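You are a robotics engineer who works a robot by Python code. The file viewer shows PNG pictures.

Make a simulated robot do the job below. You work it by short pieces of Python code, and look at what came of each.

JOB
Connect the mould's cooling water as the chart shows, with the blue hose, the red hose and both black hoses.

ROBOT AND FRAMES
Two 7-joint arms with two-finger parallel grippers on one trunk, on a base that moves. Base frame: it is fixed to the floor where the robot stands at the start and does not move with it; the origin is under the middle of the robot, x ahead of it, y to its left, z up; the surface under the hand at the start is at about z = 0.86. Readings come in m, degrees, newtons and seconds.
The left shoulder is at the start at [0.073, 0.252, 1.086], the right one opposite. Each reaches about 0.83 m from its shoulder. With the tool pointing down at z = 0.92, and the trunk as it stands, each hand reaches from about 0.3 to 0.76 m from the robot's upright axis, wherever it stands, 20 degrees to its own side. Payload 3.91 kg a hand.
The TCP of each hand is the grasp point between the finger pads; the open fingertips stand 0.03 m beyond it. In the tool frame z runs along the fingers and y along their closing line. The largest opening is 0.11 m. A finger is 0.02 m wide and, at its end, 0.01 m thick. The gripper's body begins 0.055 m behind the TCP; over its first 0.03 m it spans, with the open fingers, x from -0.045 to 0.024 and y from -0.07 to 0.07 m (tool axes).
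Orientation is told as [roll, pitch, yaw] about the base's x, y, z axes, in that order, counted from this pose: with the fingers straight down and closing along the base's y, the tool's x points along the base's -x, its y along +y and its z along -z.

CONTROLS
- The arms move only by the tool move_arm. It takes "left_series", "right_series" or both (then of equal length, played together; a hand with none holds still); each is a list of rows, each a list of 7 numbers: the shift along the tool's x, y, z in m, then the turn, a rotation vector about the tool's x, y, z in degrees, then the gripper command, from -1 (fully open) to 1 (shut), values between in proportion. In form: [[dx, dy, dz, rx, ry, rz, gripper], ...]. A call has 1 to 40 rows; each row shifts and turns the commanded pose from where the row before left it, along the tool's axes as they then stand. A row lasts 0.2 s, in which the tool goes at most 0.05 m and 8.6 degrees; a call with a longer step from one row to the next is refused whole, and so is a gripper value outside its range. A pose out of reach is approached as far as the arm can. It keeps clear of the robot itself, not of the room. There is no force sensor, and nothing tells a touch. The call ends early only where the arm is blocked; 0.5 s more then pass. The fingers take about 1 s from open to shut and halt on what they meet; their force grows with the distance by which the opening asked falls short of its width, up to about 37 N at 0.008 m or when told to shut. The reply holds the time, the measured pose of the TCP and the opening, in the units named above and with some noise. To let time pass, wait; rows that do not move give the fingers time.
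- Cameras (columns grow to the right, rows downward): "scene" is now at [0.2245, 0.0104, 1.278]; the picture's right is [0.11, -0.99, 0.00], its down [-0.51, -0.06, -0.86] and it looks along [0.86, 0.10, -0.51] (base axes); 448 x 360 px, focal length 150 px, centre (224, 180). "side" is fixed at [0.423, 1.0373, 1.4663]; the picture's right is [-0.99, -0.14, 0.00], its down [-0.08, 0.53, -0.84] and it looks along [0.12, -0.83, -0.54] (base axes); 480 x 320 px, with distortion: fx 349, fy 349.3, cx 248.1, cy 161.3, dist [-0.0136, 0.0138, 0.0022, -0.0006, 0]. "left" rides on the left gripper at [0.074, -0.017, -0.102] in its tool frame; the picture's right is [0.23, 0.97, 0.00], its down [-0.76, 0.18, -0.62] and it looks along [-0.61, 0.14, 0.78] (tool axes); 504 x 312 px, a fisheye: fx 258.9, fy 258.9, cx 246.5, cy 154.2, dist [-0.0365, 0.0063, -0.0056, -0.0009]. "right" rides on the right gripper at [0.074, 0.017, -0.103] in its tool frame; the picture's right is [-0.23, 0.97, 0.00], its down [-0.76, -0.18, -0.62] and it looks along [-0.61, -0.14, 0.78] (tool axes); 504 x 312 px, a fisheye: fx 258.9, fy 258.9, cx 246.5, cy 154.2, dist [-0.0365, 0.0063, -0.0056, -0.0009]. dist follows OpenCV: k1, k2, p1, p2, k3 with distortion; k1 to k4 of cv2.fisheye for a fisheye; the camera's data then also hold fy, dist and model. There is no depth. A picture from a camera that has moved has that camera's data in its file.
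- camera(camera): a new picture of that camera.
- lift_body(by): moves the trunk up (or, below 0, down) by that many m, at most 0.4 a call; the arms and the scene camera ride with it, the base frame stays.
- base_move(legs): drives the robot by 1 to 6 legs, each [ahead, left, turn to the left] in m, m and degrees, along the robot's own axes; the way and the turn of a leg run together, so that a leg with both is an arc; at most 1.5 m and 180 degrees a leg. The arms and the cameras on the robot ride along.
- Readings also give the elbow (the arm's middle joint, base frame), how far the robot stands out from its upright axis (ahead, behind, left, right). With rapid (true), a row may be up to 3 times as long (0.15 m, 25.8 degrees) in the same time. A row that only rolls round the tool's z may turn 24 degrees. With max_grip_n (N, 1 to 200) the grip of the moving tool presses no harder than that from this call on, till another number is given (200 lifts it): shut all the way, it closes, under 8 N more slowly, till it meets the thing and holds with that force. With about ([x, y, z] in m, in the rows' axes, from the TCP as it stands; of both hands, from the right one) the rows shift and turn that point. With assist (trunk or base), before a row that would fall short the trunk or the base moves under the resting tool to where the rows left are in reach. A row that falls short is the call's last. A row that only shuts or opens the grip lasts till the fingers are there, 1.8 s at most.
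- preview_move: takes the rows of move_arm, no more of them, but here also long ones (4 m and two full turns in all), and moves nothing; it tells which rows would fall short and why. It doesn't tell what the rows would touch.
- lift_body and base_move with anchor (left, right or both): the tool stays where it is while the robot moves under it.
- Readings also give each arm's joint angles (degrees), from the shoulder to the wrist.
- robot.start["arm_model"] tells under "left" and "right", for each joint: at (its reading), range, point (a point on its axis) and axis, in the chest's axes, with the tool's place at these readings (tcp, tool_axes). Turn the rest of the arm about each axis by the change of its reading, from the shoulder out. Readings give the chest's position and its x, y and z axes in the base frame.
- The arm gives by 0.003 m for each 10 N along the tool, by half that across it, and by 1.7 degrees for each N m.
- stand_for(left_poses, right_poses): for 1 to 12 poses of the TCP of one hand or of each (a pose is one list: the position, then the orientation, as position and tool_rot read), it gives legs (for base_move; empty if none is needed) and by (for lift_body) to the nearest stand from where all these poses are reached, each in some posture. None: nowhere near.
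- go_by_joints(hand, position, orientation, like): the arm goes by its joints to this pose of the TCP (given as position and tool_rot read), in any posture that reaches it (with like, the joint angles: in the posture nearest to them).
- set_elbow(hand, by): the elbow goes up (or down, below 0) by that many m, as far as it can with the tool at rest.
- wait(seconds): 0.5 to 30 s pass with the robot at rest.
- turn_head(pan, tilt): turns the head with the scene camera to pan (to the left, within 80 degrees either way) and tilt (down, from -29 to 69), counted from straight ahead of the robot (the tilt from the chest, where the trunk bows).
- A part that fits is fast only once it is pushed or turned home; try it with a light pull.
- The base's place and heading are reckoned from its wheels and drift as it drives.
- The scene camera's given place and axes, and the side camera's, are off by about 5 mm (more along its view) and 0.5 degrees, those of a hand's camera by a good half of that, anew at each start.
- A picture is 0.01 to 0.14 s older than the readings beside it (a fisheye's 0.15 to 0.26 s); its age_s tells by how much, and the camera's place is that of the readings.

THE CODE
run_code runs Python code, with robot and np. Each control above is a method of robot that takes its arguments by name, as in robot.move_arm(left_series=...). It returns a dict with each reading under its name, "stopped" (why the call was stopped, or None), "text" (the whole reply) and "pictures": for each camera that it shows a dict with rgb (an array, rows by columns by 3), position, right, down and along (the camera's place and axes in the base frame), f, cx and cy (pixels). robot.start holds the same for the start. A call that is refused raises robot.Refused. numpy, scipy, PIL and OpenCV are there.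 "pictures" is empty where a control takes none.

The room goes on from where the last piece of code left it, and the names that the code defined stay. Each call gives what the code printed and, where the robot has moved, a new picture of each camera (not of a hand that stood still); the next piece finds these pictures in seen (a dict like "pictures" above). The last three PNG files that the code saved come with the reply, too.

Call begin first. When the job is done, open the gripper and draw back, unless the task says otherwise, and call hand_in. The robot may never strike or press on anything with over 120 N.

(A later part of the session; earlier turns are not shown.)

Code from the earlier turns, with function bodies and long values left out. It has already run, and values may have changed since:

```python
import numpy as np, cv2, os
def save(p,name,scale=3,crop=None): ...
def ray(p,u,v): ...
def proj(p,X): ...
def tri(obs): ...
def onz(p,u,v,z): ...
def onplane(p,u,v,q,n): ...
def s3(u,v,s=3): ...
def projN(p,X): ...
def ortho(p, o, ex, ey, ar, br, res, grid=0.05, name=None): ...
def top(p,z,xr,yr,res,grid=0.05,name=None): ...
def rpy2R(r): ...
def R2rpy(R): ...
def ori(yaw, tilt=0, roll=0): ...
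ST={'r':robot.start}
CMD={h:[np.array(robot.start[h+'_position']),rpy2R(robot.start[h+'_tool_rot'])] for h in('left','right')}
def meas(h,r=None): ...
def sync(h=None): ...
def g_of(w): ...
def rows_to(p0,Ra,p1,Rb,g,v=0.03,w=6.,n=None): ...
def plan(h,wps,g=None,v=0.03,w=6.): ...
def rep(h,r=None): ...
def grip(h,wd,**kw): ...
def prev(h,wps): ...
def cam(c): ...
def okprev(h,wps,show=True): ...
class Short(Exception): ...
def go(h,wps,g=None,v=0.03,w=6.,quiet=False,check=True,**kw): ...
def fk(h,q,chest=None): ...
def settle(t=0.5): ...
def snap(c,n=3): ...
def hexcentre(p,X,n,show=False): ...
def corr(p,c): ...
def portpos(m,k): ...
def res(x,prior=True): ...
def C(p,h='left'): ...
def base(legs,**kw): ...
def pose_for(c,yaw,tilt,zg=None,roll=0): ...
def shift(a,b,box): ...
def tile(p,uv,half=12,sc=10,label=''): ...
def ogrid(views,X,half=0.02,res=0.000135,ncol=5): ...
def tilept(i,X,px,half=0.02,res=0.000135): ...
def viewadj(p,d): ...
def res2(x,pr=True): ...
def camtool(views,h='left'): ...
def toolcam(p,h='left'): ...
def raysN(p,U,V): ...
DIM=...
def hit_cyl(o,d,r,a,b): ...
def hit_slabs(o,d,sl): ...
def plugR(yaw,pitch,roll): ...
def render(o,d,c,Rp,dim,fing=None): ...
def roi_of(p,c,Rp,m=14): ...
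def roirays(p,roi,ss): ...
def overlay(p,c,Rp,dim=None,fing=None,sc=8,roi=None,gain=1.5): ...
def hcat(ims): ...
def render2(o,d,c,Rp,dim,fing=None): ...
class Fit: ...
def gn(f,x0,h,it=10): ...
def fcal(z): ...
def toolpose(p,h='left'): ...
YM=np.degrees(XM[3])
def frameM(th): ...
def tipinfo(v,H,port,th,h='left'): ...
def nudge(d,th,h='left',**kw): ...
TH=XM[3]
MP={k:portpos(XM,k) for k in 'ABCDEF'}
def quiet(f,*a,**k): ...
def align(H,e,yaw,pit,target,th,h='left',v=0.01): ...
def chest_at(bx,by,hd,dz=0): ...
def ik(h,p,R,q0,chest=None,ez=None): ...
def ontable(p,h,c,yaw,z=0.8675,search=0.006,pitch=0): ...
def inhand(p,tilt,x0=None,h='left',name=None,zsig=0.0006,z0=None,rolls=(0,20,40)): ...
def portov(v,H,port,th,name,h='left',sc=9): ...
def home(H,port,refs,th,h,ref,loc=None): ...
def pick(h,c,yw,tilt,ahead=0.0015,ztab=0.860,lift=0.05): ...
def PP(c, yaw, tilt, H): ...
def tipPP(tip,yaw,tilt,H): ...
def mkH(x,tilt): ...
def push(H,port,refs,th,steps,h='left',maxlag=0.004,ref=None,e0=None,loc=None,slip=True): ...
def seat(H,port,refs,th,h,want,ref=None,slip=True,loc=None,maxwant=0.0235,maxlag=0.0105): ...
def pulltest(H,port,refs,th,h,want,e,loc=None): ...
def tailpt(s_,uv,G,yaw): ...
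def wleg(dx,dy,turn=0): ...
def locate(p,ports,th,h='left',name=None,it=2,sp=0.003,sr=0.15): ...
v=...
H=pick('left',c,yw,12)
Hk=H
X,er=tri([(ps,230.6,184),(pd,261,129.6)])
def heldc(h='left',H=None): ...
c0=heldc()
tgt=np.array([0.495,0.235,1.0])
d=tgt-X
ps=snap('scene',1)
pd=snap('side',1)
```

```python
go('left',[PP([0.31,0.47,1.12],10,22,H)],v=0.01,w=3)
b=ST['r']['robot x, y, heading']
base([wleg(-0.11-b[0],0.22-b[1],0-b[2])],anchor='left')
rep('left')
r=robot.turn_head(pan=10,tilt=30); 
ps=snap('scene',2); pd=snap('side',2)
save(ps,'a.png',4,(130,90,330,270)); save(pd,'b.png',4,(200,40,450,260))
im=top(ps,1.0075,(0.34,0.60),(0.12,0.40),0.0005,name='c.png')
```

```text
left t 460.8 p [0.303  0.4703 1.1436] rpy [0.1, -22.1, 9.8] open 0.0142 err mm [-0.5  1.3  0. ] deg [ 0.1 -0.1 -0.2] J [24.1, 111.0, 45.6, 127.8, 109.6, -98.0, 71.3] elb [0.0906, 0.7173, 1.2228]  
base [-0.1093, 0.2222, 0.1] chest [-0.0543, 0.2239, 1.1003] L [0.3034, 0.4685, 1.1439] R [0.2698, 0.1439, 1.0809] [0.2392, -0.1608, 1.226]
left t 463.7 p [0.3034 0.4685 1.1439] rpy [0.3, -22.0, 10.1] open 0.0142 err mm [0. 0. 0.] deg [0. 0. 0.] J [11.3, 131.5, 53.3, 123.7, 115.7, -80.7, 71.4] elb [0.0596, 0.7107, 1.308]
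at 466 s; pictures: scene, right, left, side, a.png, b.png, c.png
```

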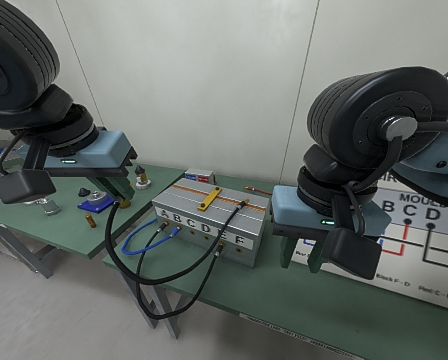

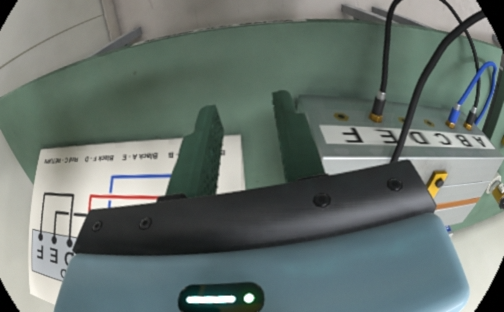

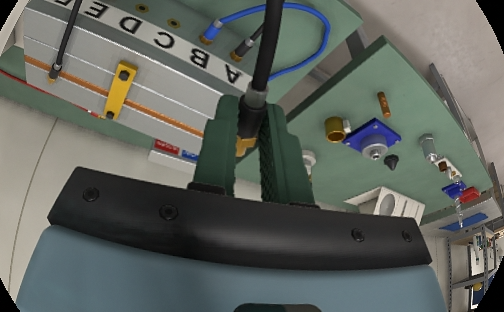

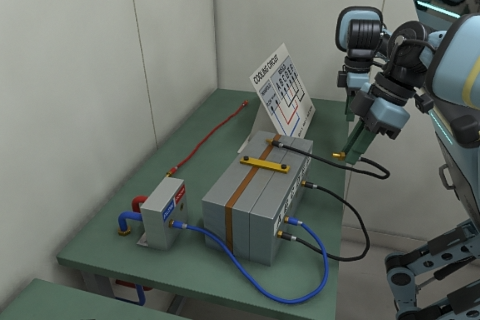

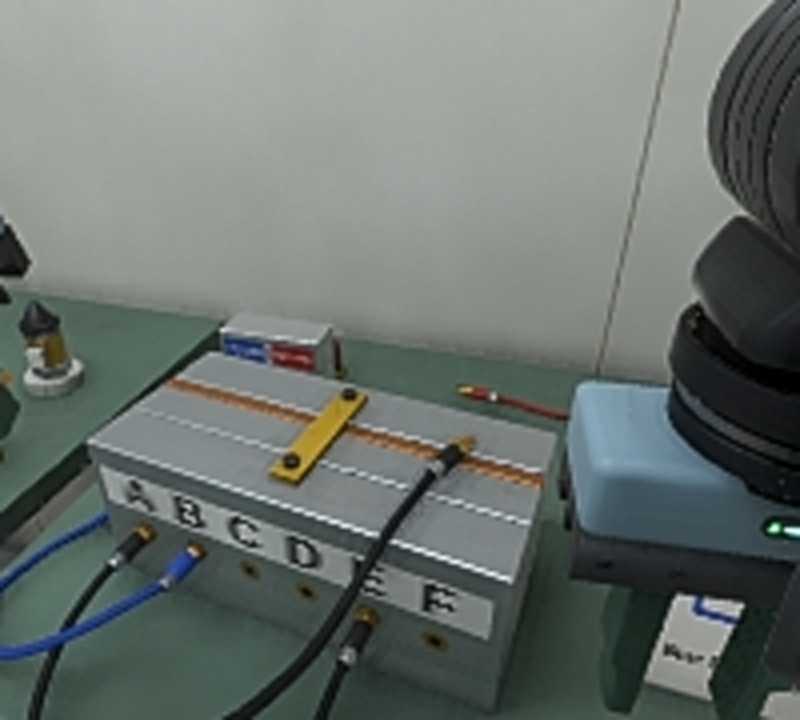

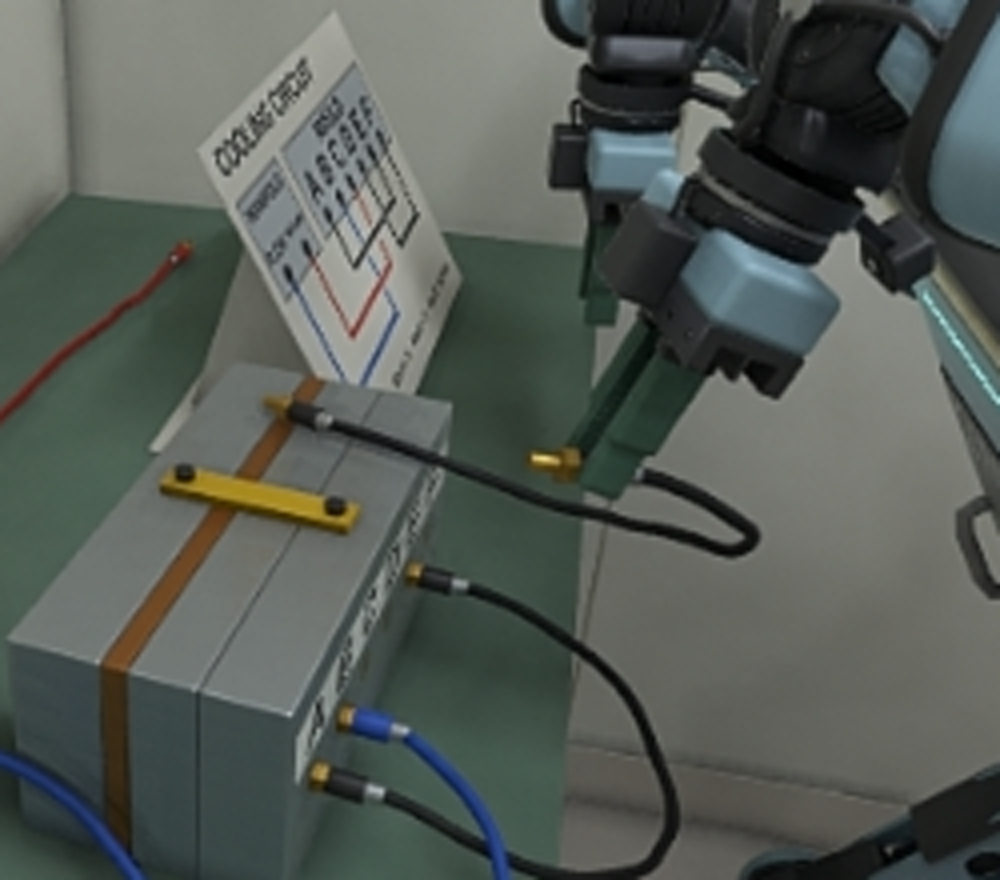

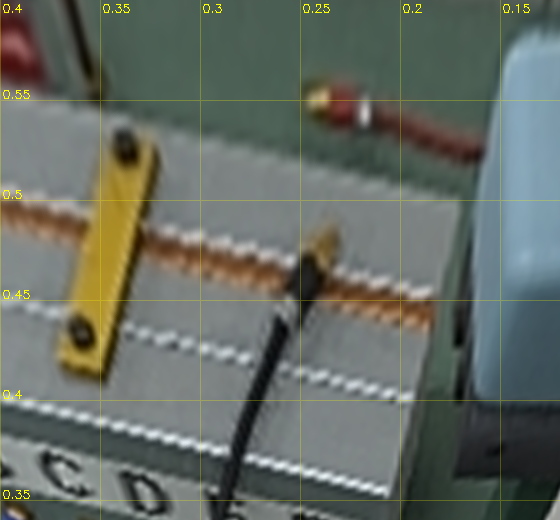

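```python
c=np.array([0.465,0.243,1.0075]); yw=-28
go('right',[pose_for([0.36,0.19,1.075],-15,8),pose_for(c+[0,0,0.05],yw,12)],g=g_of(0.04),v=0.02)
p=snap('right'); save(p,'b.png',2)
c,yw,rl,im=ontable(p,'right',c,yw,z=1.0075,search=0.012); save(im,'a.png',1)
```

```text
right t 469.0 p [0.4607 0.2464 1.0809] rpy [0.0, -11.9, -28.1] open 0.0402 err mm [ 0.3  1.  -1.1] deg [ 0.   0.1 -0.1] J [144.2, -0.5, -95.0, 63.4, -78.5, 96.4, -89.3] elb [0.2656, 0.0044, 1.219]  
plug on table [0.459  0.2461 1.0075] yaw -29.2 roll 0 cost 7830
at 469 s; pictures: scene, right, side, b.png, a.png
```

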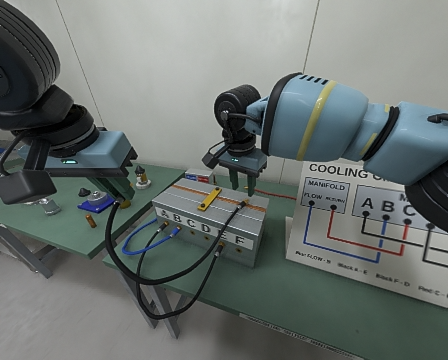

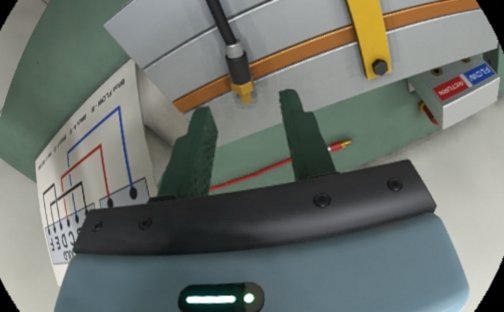

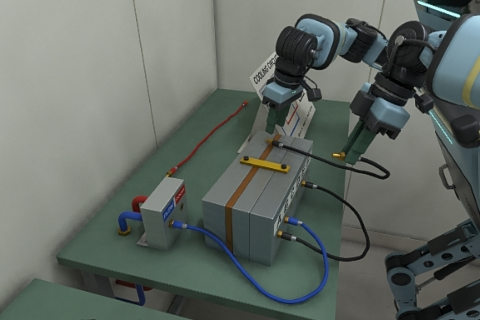

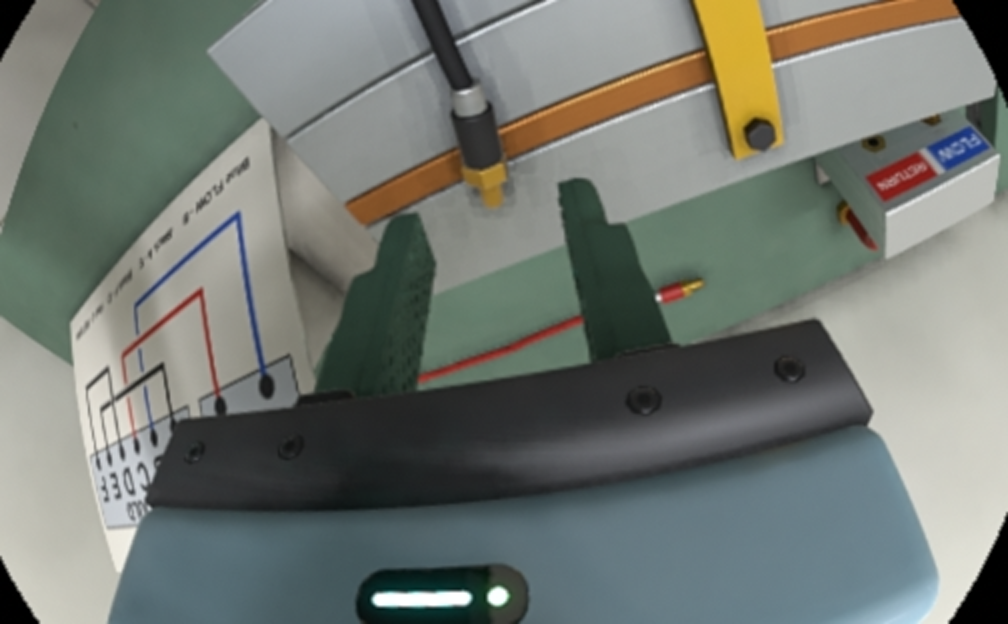

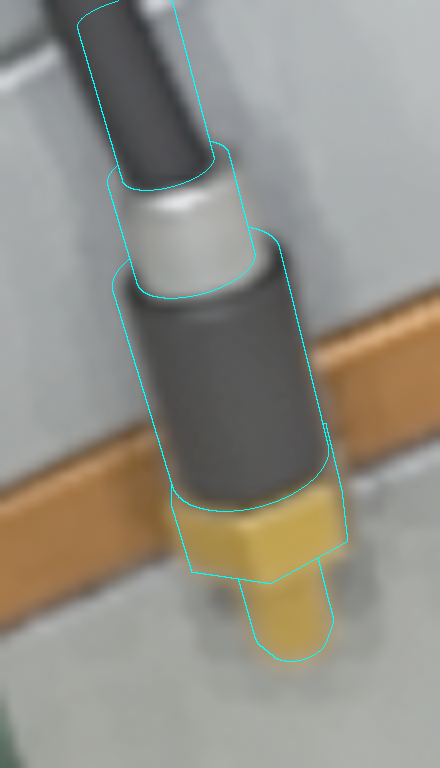

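```python
DIM['rho']=0.0005
c,yw,rl,im=ontable(p,'right',c,yw,z=1.008,search=0.002)
Hr=pick('right',c,yw,12,ztab=1.0005,lift=0.04)
```

```text
plug on table [0.4589 0.2467 1.008 ] yaw -30.4 roll 2 cost 9231
plug on table [0.46   0.2469 1.008 ] yaw -30.8 roll -1 cost 8049
tool by cam - cmd [ 1.904   3.2585 -1.8701]
right t 473.5 p [0.454  0.2471 1.0312] rpy [0.1, -11.9, -30.7] open 0.0141 err mm [-0.9  1.6 -1. ] deg [0.1 0.  0.1] J [141.3, 1.0, -98.3, 69.5, -79.6, 91.8, -82.5] elb [0.2729, -0.0074, 1.2074]  
inhand mm [-0.05  0.22  0.43] yaw,pitch,roll [ 0.3  1.3 11.1] cost 1950 tip px [257.718  152.1807]
right t 475.1 p [0.4548 0.2459 1.0719] rpy [0.0, -11.9, -30.8] open 0.0141 err mm [-0.1  0.4 -0.3] deg [ 0.1  0.1 -0. ] J [144.2, 0.1, -96.1, 65.7, -77.8, 95.6, -85.1] elb [0.2685, 0.0005, 1.2228]  
inhand mm [-0.5   0.35  0.4 ] yaw,pitch,roll [ 0.9  2.9 12.3] cost 5157 tip px [258.3544 152.6107]
at 476 s; pictures: scene, right, side, a.png
```

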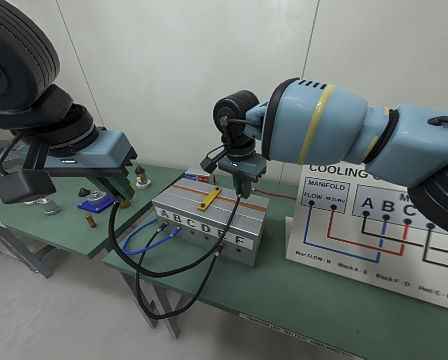

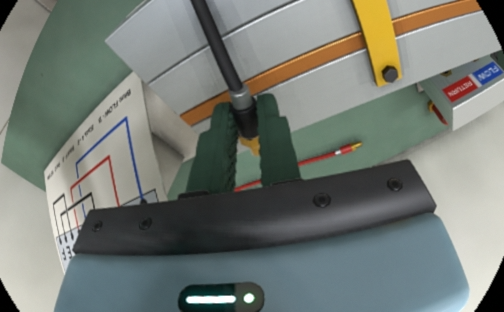

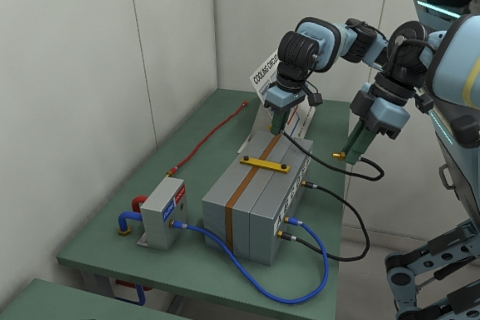

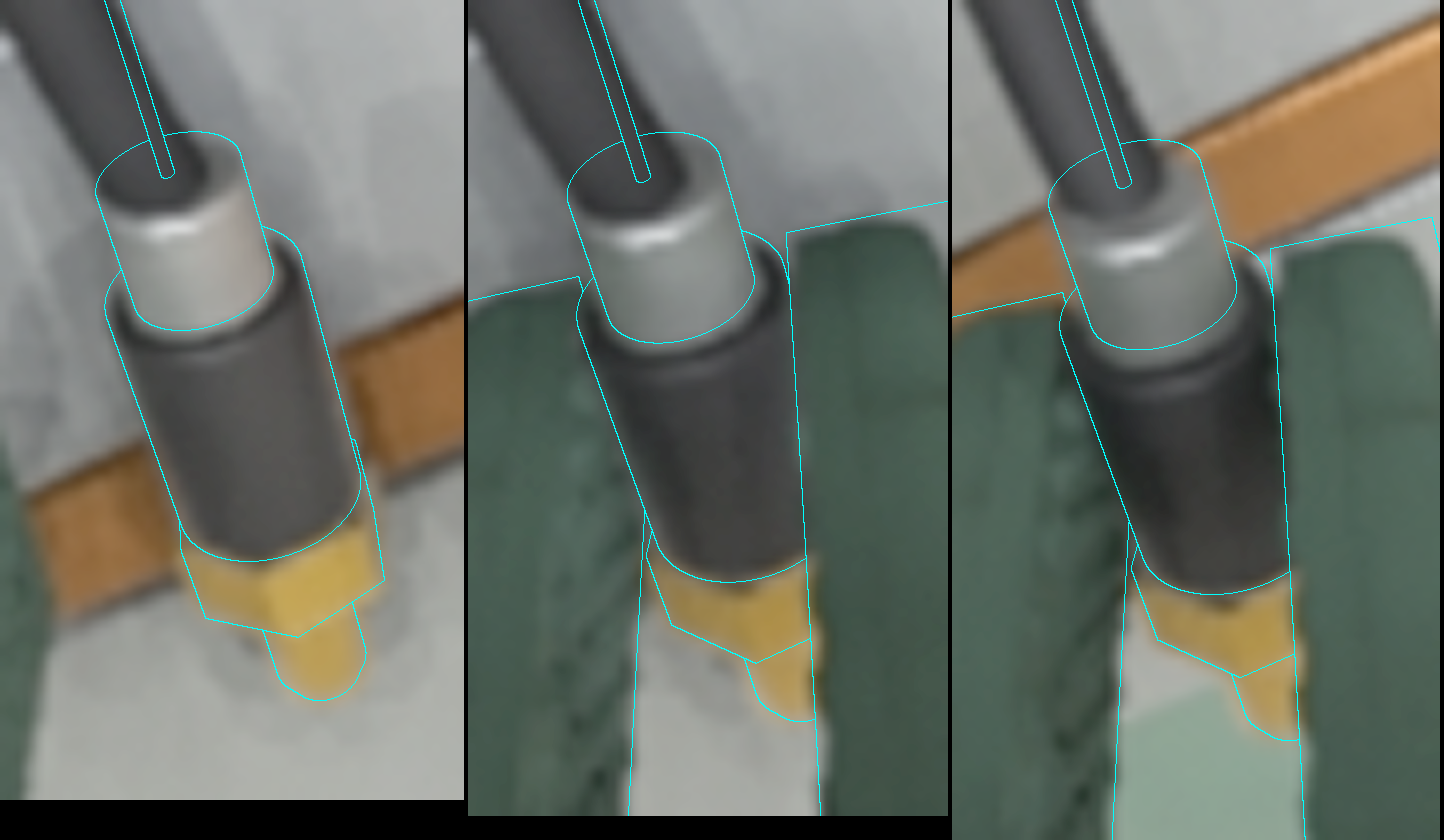

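```python
Hr=dict(Hr); z0r=Hr['z0']
Hr=mkH([-0.00005,0.0002,0.0004,0.3,1.3,11],12)
st=MP['F']-frameM(TH)[:,0]*0.035
go('right',[tipPP(st+[-0.005,0,0.13],YM,12,Hr),tipPP(st,YM,12,Hr)],v=0.02)
p=snap('right'); save(p,'b.png',2)
H2=inhand(p,12,Hr['x'],h='right',z0=z0r,name='a.png')
v=locate(p,[MP['D'],MP['F']],TH,'right',name='c.png')
e,y,pi=tipinfo(v,H2,MP['F'],TH,'right')
```

```text
right t 479.3 p [0.2977 0.2561 0.942 ] rpy [-0.2, -11.8, -14.3] open 0.0141 err mm [-1.8 -1.  -1.7] deg [-0.1  0.2 -0. ] J [138.5, 6.0, -100.3, 108.8, -86.0, 81.8, -64.4] elb [0.2791, -0.0362, 1.1946]  
inhand mm [-0.42  0.75  0.26] yaw,pitch,roll [-2.   3.8  7.2] cost 2188 tip px [256.588  153.4078]
Traceback (most recent call last):
  File "code102", line 7, in <module>
    v=locate(p,[MP['D'],MP['F']],TH,'right',name='c.png')
  File "code83", line 11, in locate
    s=least_squares(f,d,x_scale=0.001); d=s.x
  File "code83", line 10, in <lambda>
    f=lambda d:np.r_[np.concatenate([(proj(viewadj(q,d),X)-uv)/0.15 for X,uv,ar in good]),d[:3]/np.array([sp,sp,0.001]),d[3:]/np.radians([0.12,0.12,sr])]
                     ~~~~~~~~~~~~~~^^^^^^^^^^^^^^^^^^^^^^^^^^^^^^^^^^^^^^^^^^^^^^^^^^^^^^
ValueError: need at least one array to concatenate
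at 480 s; pictures: scene, right, side, b.png, a.png
```

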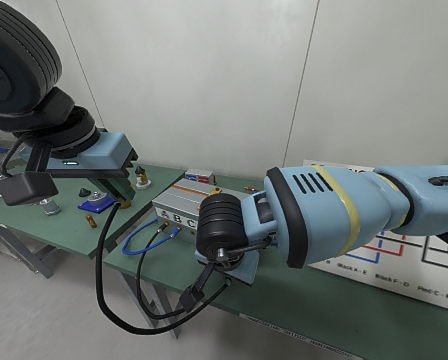

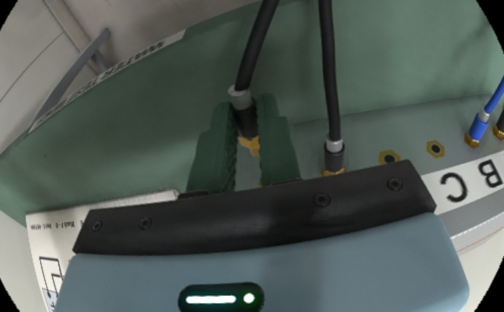

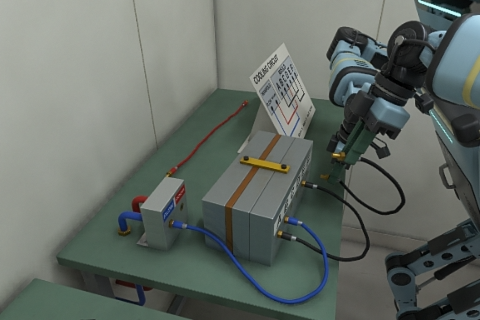

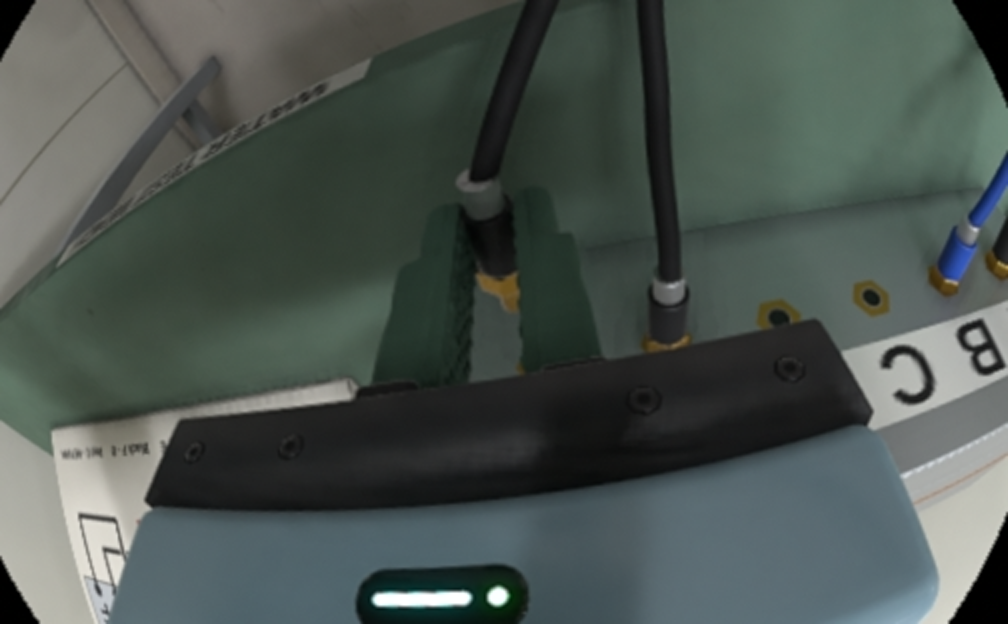

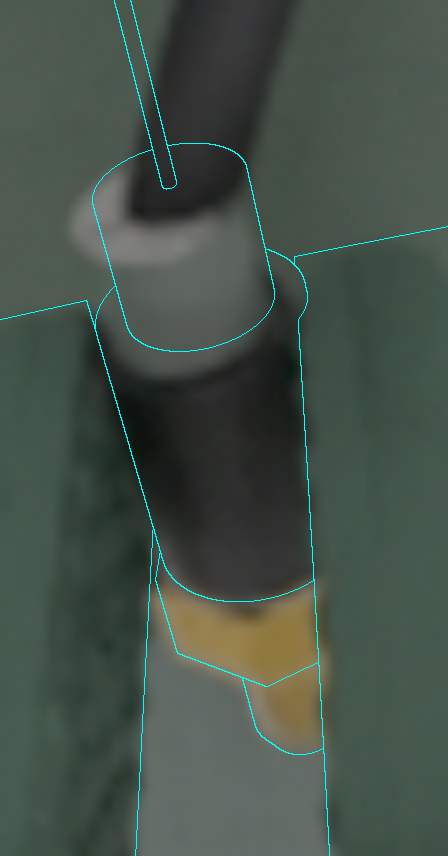

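```python
st=MP['F']-frameM(TH)[:,0]*0.014
go('right',[tipPP(st,YM,12,Hr)],v=0.01)
p=snap('right'); save(p,'b.png',2)
v=locate(p,[MP['D'],MP['C']],TH,'right',name='c.png')
e,y,pi=tipinfo(v,Hr,MP['F'],TH,'right')
portov(v,Hr,MP['F'],TH,'a.png','right')
```

```text
right t 480.8 p [0.3186 0.2515 0.9417] rpy [-0.1, -11.8, -14.3] open 0.0141 err mm [-1.2 -0.4 -2. ] deg [-0.   0.2  0. ] J [138.7, 7.3, -100.0, 106.1, -85.8, 82.4, -68.2] elb [0.2817, -0.0432, 1.1827]  
  loc shift mm [ 0.08 -4.52 -1.11] deg [-0.01  0.04 -0.09] res px [ 0.02 -0.07 -0.04  0.06] areas [306, 309]
  tip in/left/up mm [-15.27  -3.01  -1.54] yaw 0.2 pitch 1.0
at 481 s; pictures: scene, right, side, b.png, c.png, a.png
```

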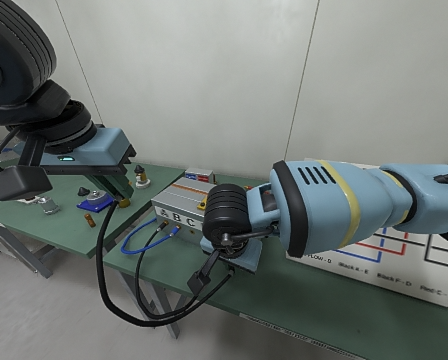

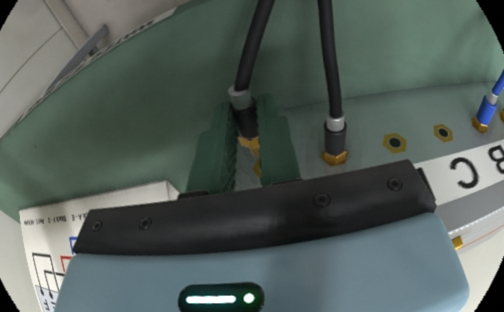

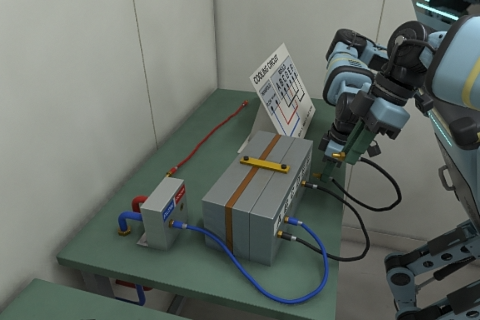

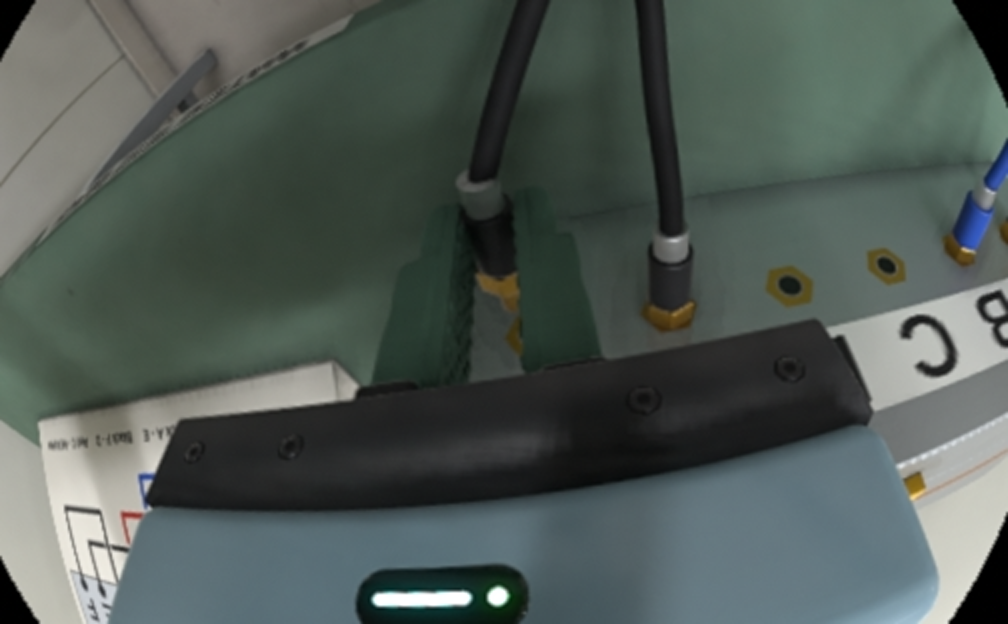

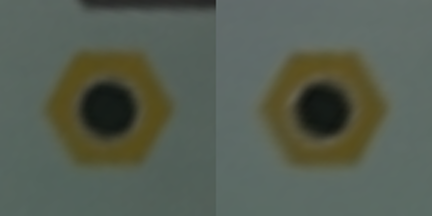

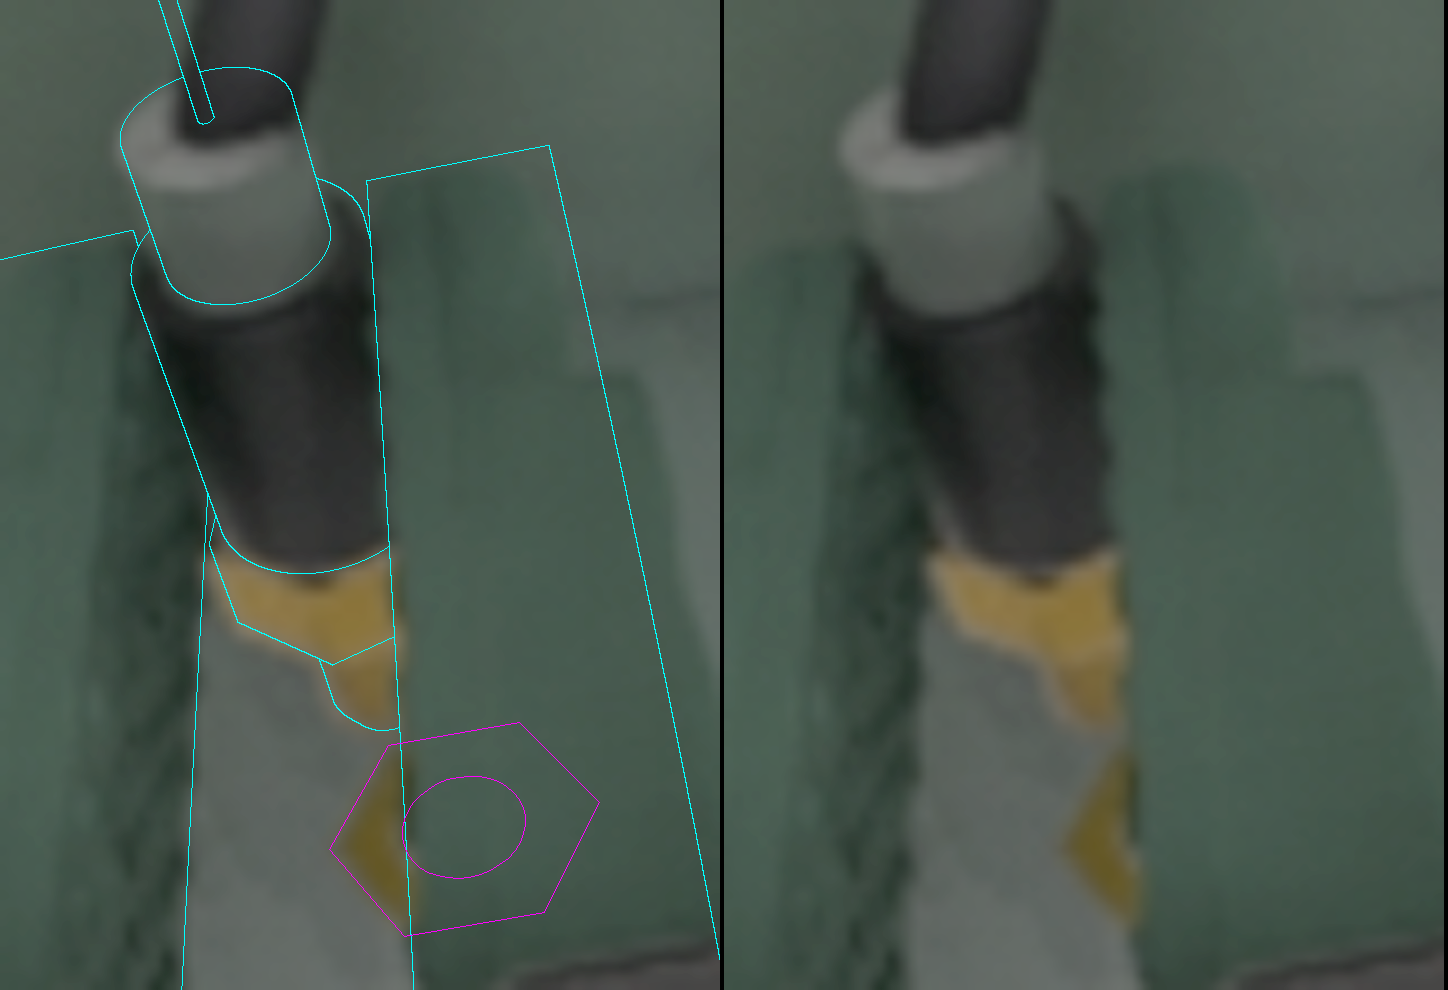

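```python
refs=[MP['D'],MP['C']]
align(Hr,e,y,pi,[-0.005,0,-0.0008],TH,'right')
p=snap('right'); v=locate(p,refs,TH,'right'); e,y,pi=tipinfo(v,Hr,MP['F'],TH,'right')
if abs(e[1])>0.0004 or abs(e[2]+0.0008)>0.0005:
    align(Hr,e,0,0,[-0.004,0,-0.0008],TH,'right')
    p=snap('right'); v=locate(p,refs,TH,'right'); e,y,pi=tipinfo(v,Hr,MP['F'],TH,'right')
portov(v,Hr,MP['F'],TH,'a.png','right')
```

```text
loc shift mm [-1.42 -5.12 -1.11] deg [-0.04  0.05 -0.05] res px [ 0.02 -0.02 -0.04  0.01] areas [306, 310]
  tip in/left/up mm [-4.55 -0.27 -0.45] yaw -0.1 pitch 0.2
at 483 s; pictures: scene, right, side, a.png
```

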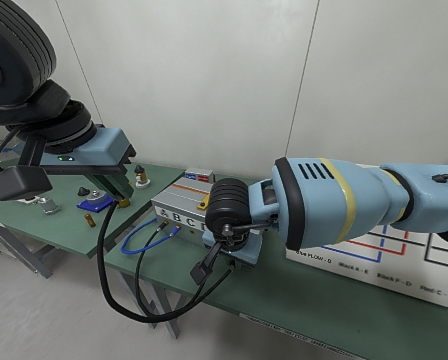

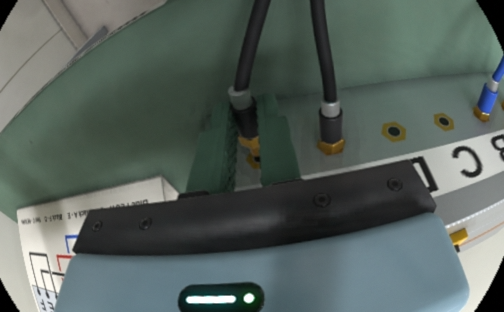

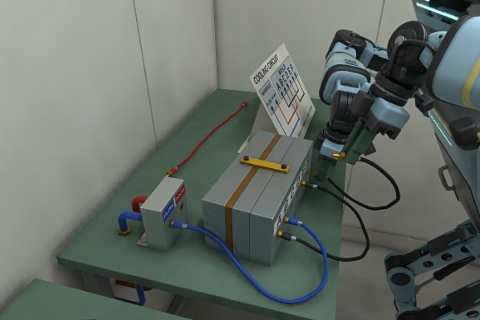

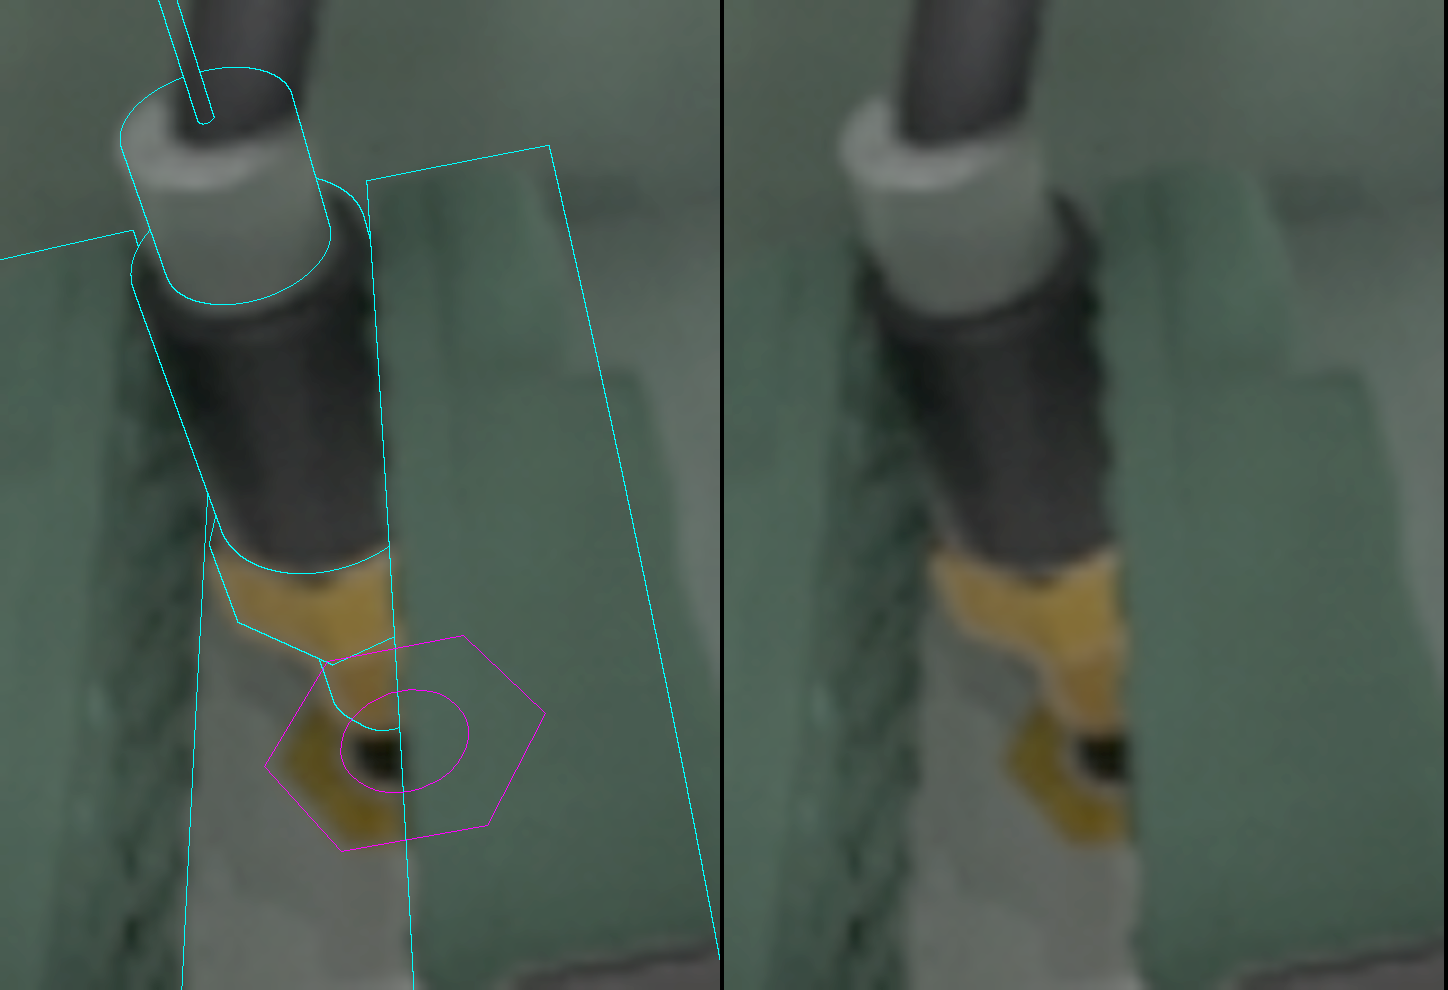

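```python
ref=p
p,v,want,e,ok=push(Hr,MP['F'],refs,TH,[0.002]*6,'right',maxlag=0.0028,ref=ref)
if ok:
    p,v,want,e=seat(Hr,MP['F'],refs,TH,'right',want,ref=ref)
portov(v,Hr,MP['F'],TH,'a.png','right'); save(p,'b.png',2)
```

```text
start [-4.37 -0.28 -0.36] -0.1 0.2
want -2.4 seen [-2.91  0.22 -0.26] yaw -0.1 pit 0.3 slip px [-0.03 -0.05] read err [-1.3 -0.6 -0.2] open 0.0141
want -0.4 seen [-0.49  0.32 -0.68] yaw -0.1 pit 0.3 slip px [-0.04  0.01] read err [-0.8  0.8 -0.4] open 0.0141
want 1.6 seen [ 1.49  0.01 -0.63] yaw -0.1 pit 0.2 slip px [-0.04  0.03] read err [-0.1 -0.8 -1.6] open 0.0141
want 3.6 seen [ 3.77  0.15 -1.13] yaw -0.1 pit 0.2 slip px [0.   0.05] read err [-0.8 -0.1 -2.1] open 0.0141
want 5.6 seen [ 4.82  0.42 -0.54] yaw -0.1 pit 0.1 slip px [0.03 0.04] read err [-2.2 -0.4 -0.6] open 0.0141
want 7.6 seen [ 6.14  0.69 -0.96] yaw -0.1 pit -0.1 slip px [0.07 0.14] read err [-2.7  0.2 -0.3] open 0.0141
want 9.6 seen [ 6.67  0.45 -0.69] yaw 0.0 pit -0.2 slip px [0.07 0.16] read err [-3.9  0.4 -0.4] open 0.0141
want 11.6 seen [ 9.04  0.18 -0.19] yaw -0.1 pit -0.2 slip px [0.02 0.18] read err [-3.4  0.9 -1.2] open 0.0141
want 13.6 seen [ 9.6   0.3  -0.55] yaw -0.0 pit -0.3 slip px [-0.01  0.2 ] read err [-4.9  0.8 -1.2] open 0.0141
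want 15.6 seen [10.49  0.56 -0.83] yaw -0.0 pit -0.4 slip px [-0.01  0.16] read err [-5.3 -0.7 -0.3] open 0.0141
want 16.8 seen [10.89  0.46 -0.7 ] yaw 0.1 pit -0.6 slip px [0.02 0.17] read err [-6.2  0.1 -1.4] open 0.0141
want 18.0 seen [10.92  0.4  -0.62] yaw 0.1 pit -0.6 slip px [-0.05  0.15] read err [-7.3  0.1 -1.4] open 0.0141
want 19.2 seen [11.4   0.38 -0.55] yaw 0.1 pit -0.7 slip px [-0.03  0.18] read err [-8.6  0.6  0.2] open 0.0141
want 20.4 seen [14.45  0.48 -0.81] yaw 0.0 pit -0.5 slip px [0.02 0.19] read err [-6.8  0.6 -1. ] open 0.0141
want 21.6 seen [15.13  0.3  -0.56] yaw 0.1 pit -0.5 slip px [0.03 0.16] read err [-7.7 -0.2  0.7] open 0.0141
want 22.8 seen [15.18  0.34 -0.76] yaw 0.1 pit -0.7 slip px [-0.02  0.17] read err [-8.7 -0.1  0.9] open 0.0141
at stop
at 504 s; pictures: scene, right, side, a.png, b.png
```

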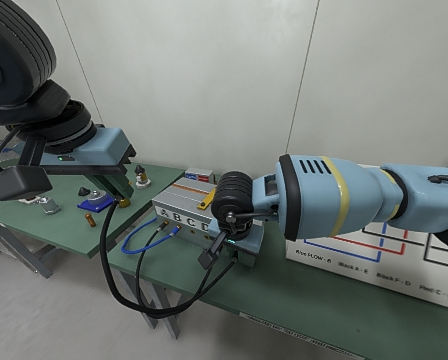

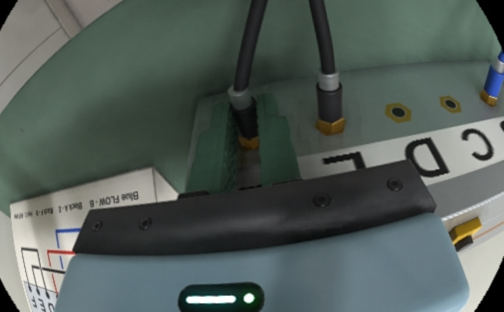

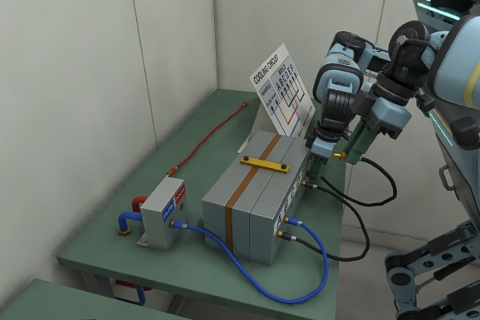

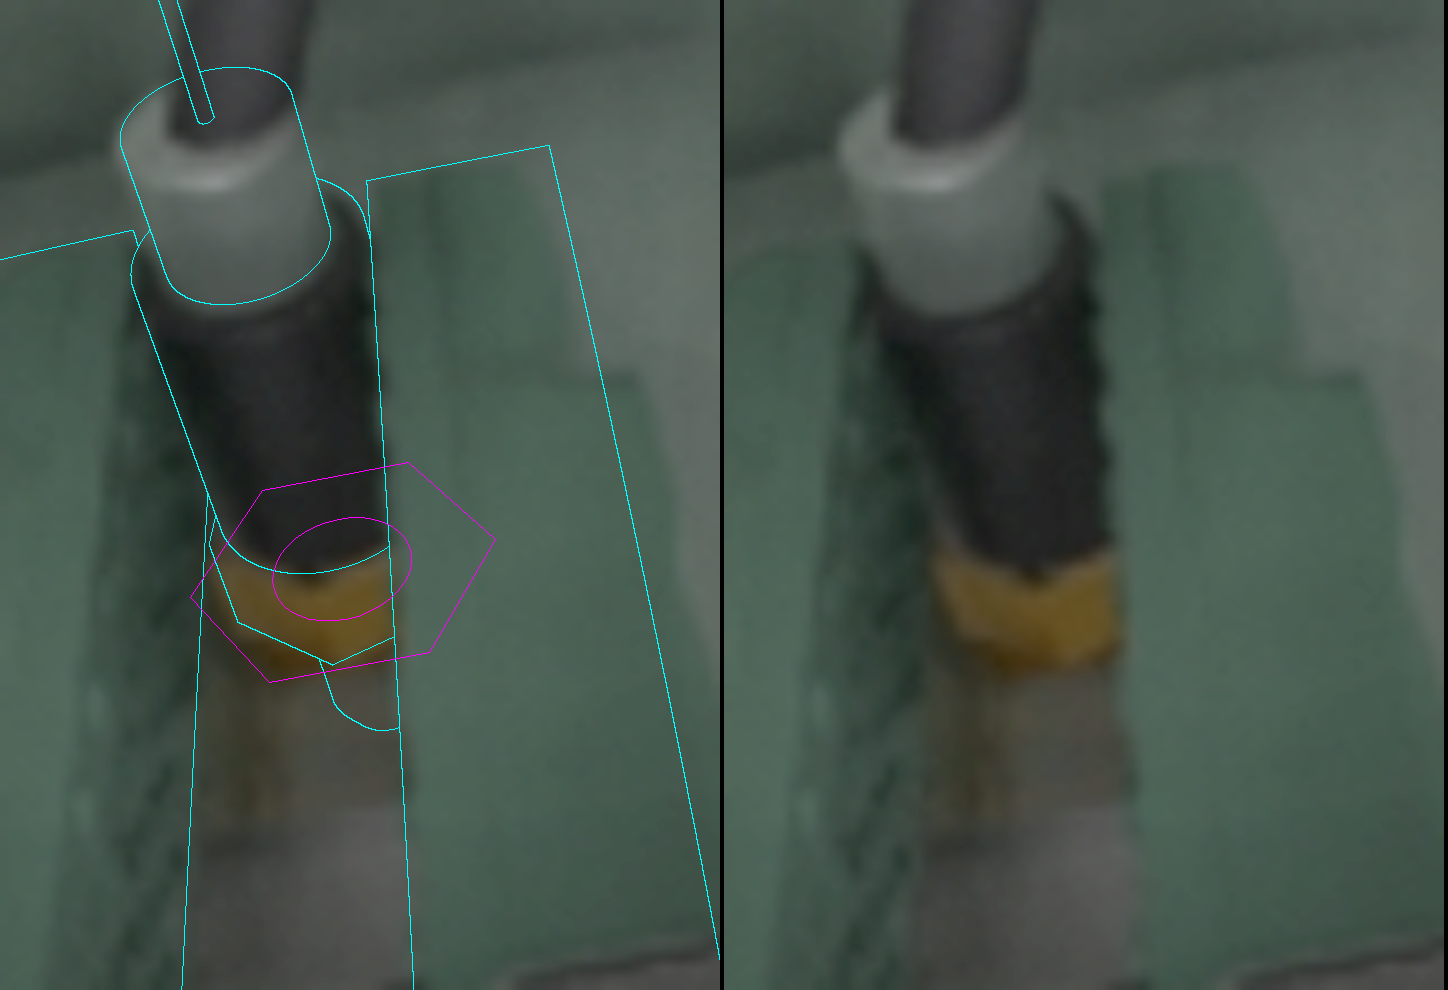

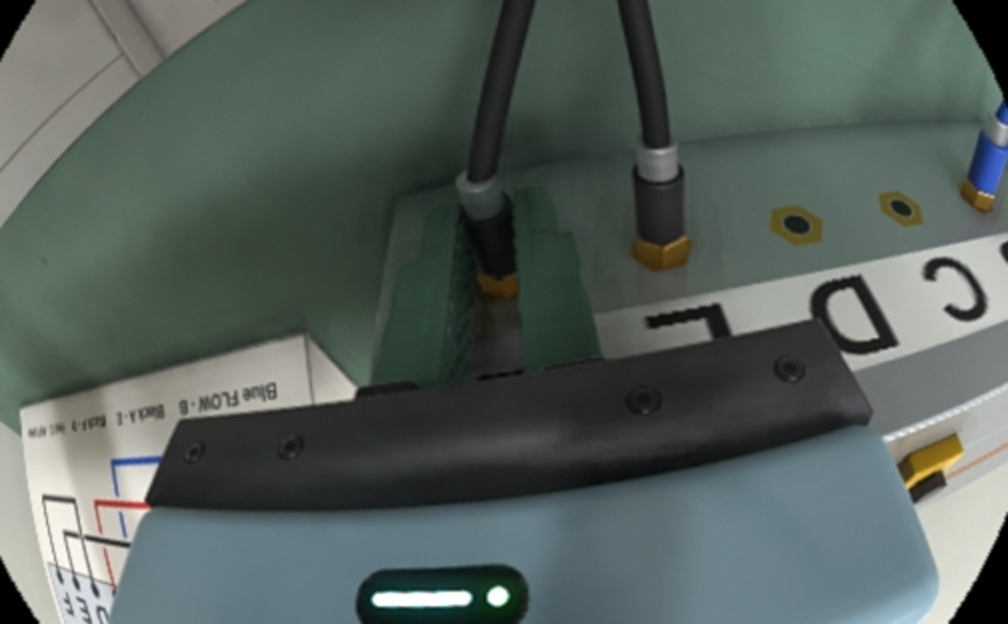

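```python
held=pulltest(Hr,MP['F'],refs,TH,'right',want,e)
if held:
    grip('right',0.03)
    nudge([-0.003,0,0.04],TH,'right',v=0.01,quiet=True)
    nudge([-0.02,0,0.03],TH,'right',v=0.015)
    p=snap('right'); save(p,'b.png',2)
```

```text
start [15.19  0.34 -0.78] 0.1 -0.7
want 24.0 seen [15.22  0.35 -0.8 ] yaw 0.1 pit -0.8 slip px [-0.   -0.01] read err [-9.9 -0.1  0.9] open 0.0141
want 15.2 seen [15.29  0.32 -0.73] yaw -0.1 pit 0.0 slip px [0.01 0.01] read err [-1.4  0.   0.5] open 0.0141
want 13.7 seen [15.37  0.42 -0.66] yaw -0.3 pit 0.1 slip px [-0.02  0.06] read err [0.1 0.  0.4] open 0.0141
want 12.5 seen [15.33  0.38 -0.6 ] yaw -0.3 pit 0.1 slip px [0.02 0.05] read err [1.3 0.  0.4] open 0.0141
HELD
right t 510.0 p [0.3492 0.2482 0.9449] rpy [-0.2, -10.9, -14.4] open 0.0303 err mm [-0.5  0.7 -0.2] deg [-0.2  0.1  0.1] J [137.4, 8.1, -99.9, 100.6, -85.6, 82.8, -74.2] elb [0.2836, -0.0422, 1.1772]  
right t 512.6 p [0.3273 0.2553 1.0143] rpy [-0.2, -10.9, -14.5] open 0.0303 err mm [-0.1  2.1 -0.8] deg [-0.2  0.1  0. ] J [143.8, 7.6, -94.3, 100.7, -78.2, 88.0, -73.7] elb [0.2675, -0.0475, 1.218]
at 513 s; pictures: scene, right, side, b.png
```

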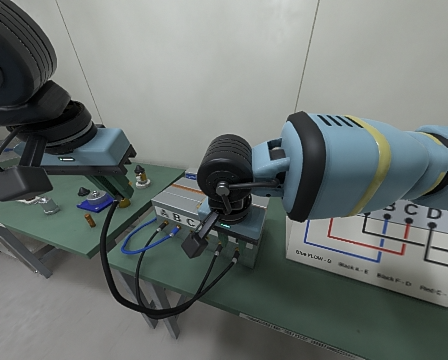

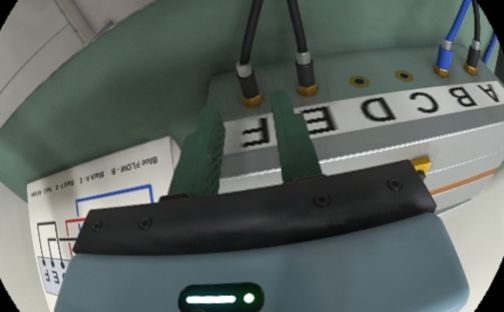

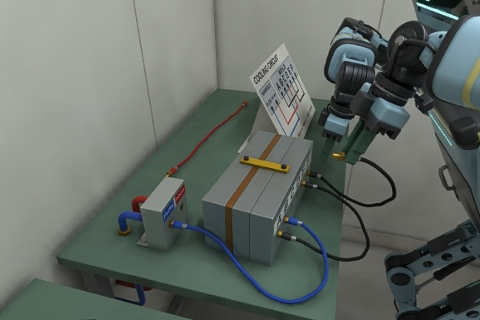

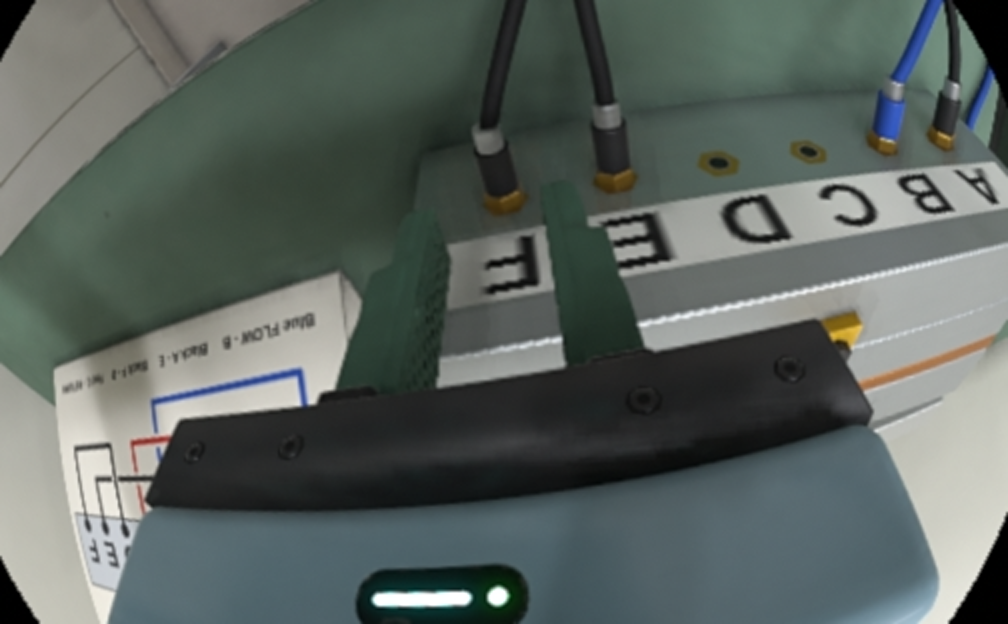

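```python
go('right',[([0.32,0.24,1.08],None),([0.27,0.14,1.08],ori(0,0))],v=0.025)
b=ST['r']['robot x, y, heading']
base([wleg(-0.16-b[0],0.205-b[1],-22-b[2])],anchor='left')
r=robot.turn_head(pan=30,tilt=36)
H=Hk; DIM['rho']=0.004
st=MP['D']-frameM(TH)[:,0]*0.03
go('left',[tipPP(st+[-0.005,0.02,0.10],YM,12,H)],v=0.015,w=4)
ps=snap('scene',1); pd=snap('side',1); pl=snap('left',1)
save(ps,'a.png',4,(110,120,330,330)); save(pd,'b.png',4,(220,80,450,300)); save(pl,'c.png',2)
```

```text
right t 515.2 p [0.2674 0.1401 1.0785] rpy [0.1, 0.1, 0.1] open 0.0303 err mm [-2.6  0.1 -1.5] deg [0.1 0.1 0.1] J [146.1, 28.8, -83.6, 115.2, -61.9, 96.6, -90.9] elb [0.2405, -0.1628, 1.22]  
base [-0.1631, 0.2147, -22.1] chest [-0.1092, 0.1954, 1.0951] L [0.3048, 0.4686, 1.1439] R [0.1585, -0.0038, 1.0778] [0.0138, -0.2724, 1.2195]
left t 523.0 p [0.3275 0.373  1.0451] rpy [-0.1, -12.2, -14.1] open 0.0142 err mm [0.6 0.6 0.3] deg [-0.1 -0.2  0.2] J [12.9, 114.1, 38.4, 130.3, 108.9, -82.4, 60.4] elb [0.177, 0.6706, 1.2205]
at 524 s; pictures: scene, right, left, side, a.png, b.png, c.png
```

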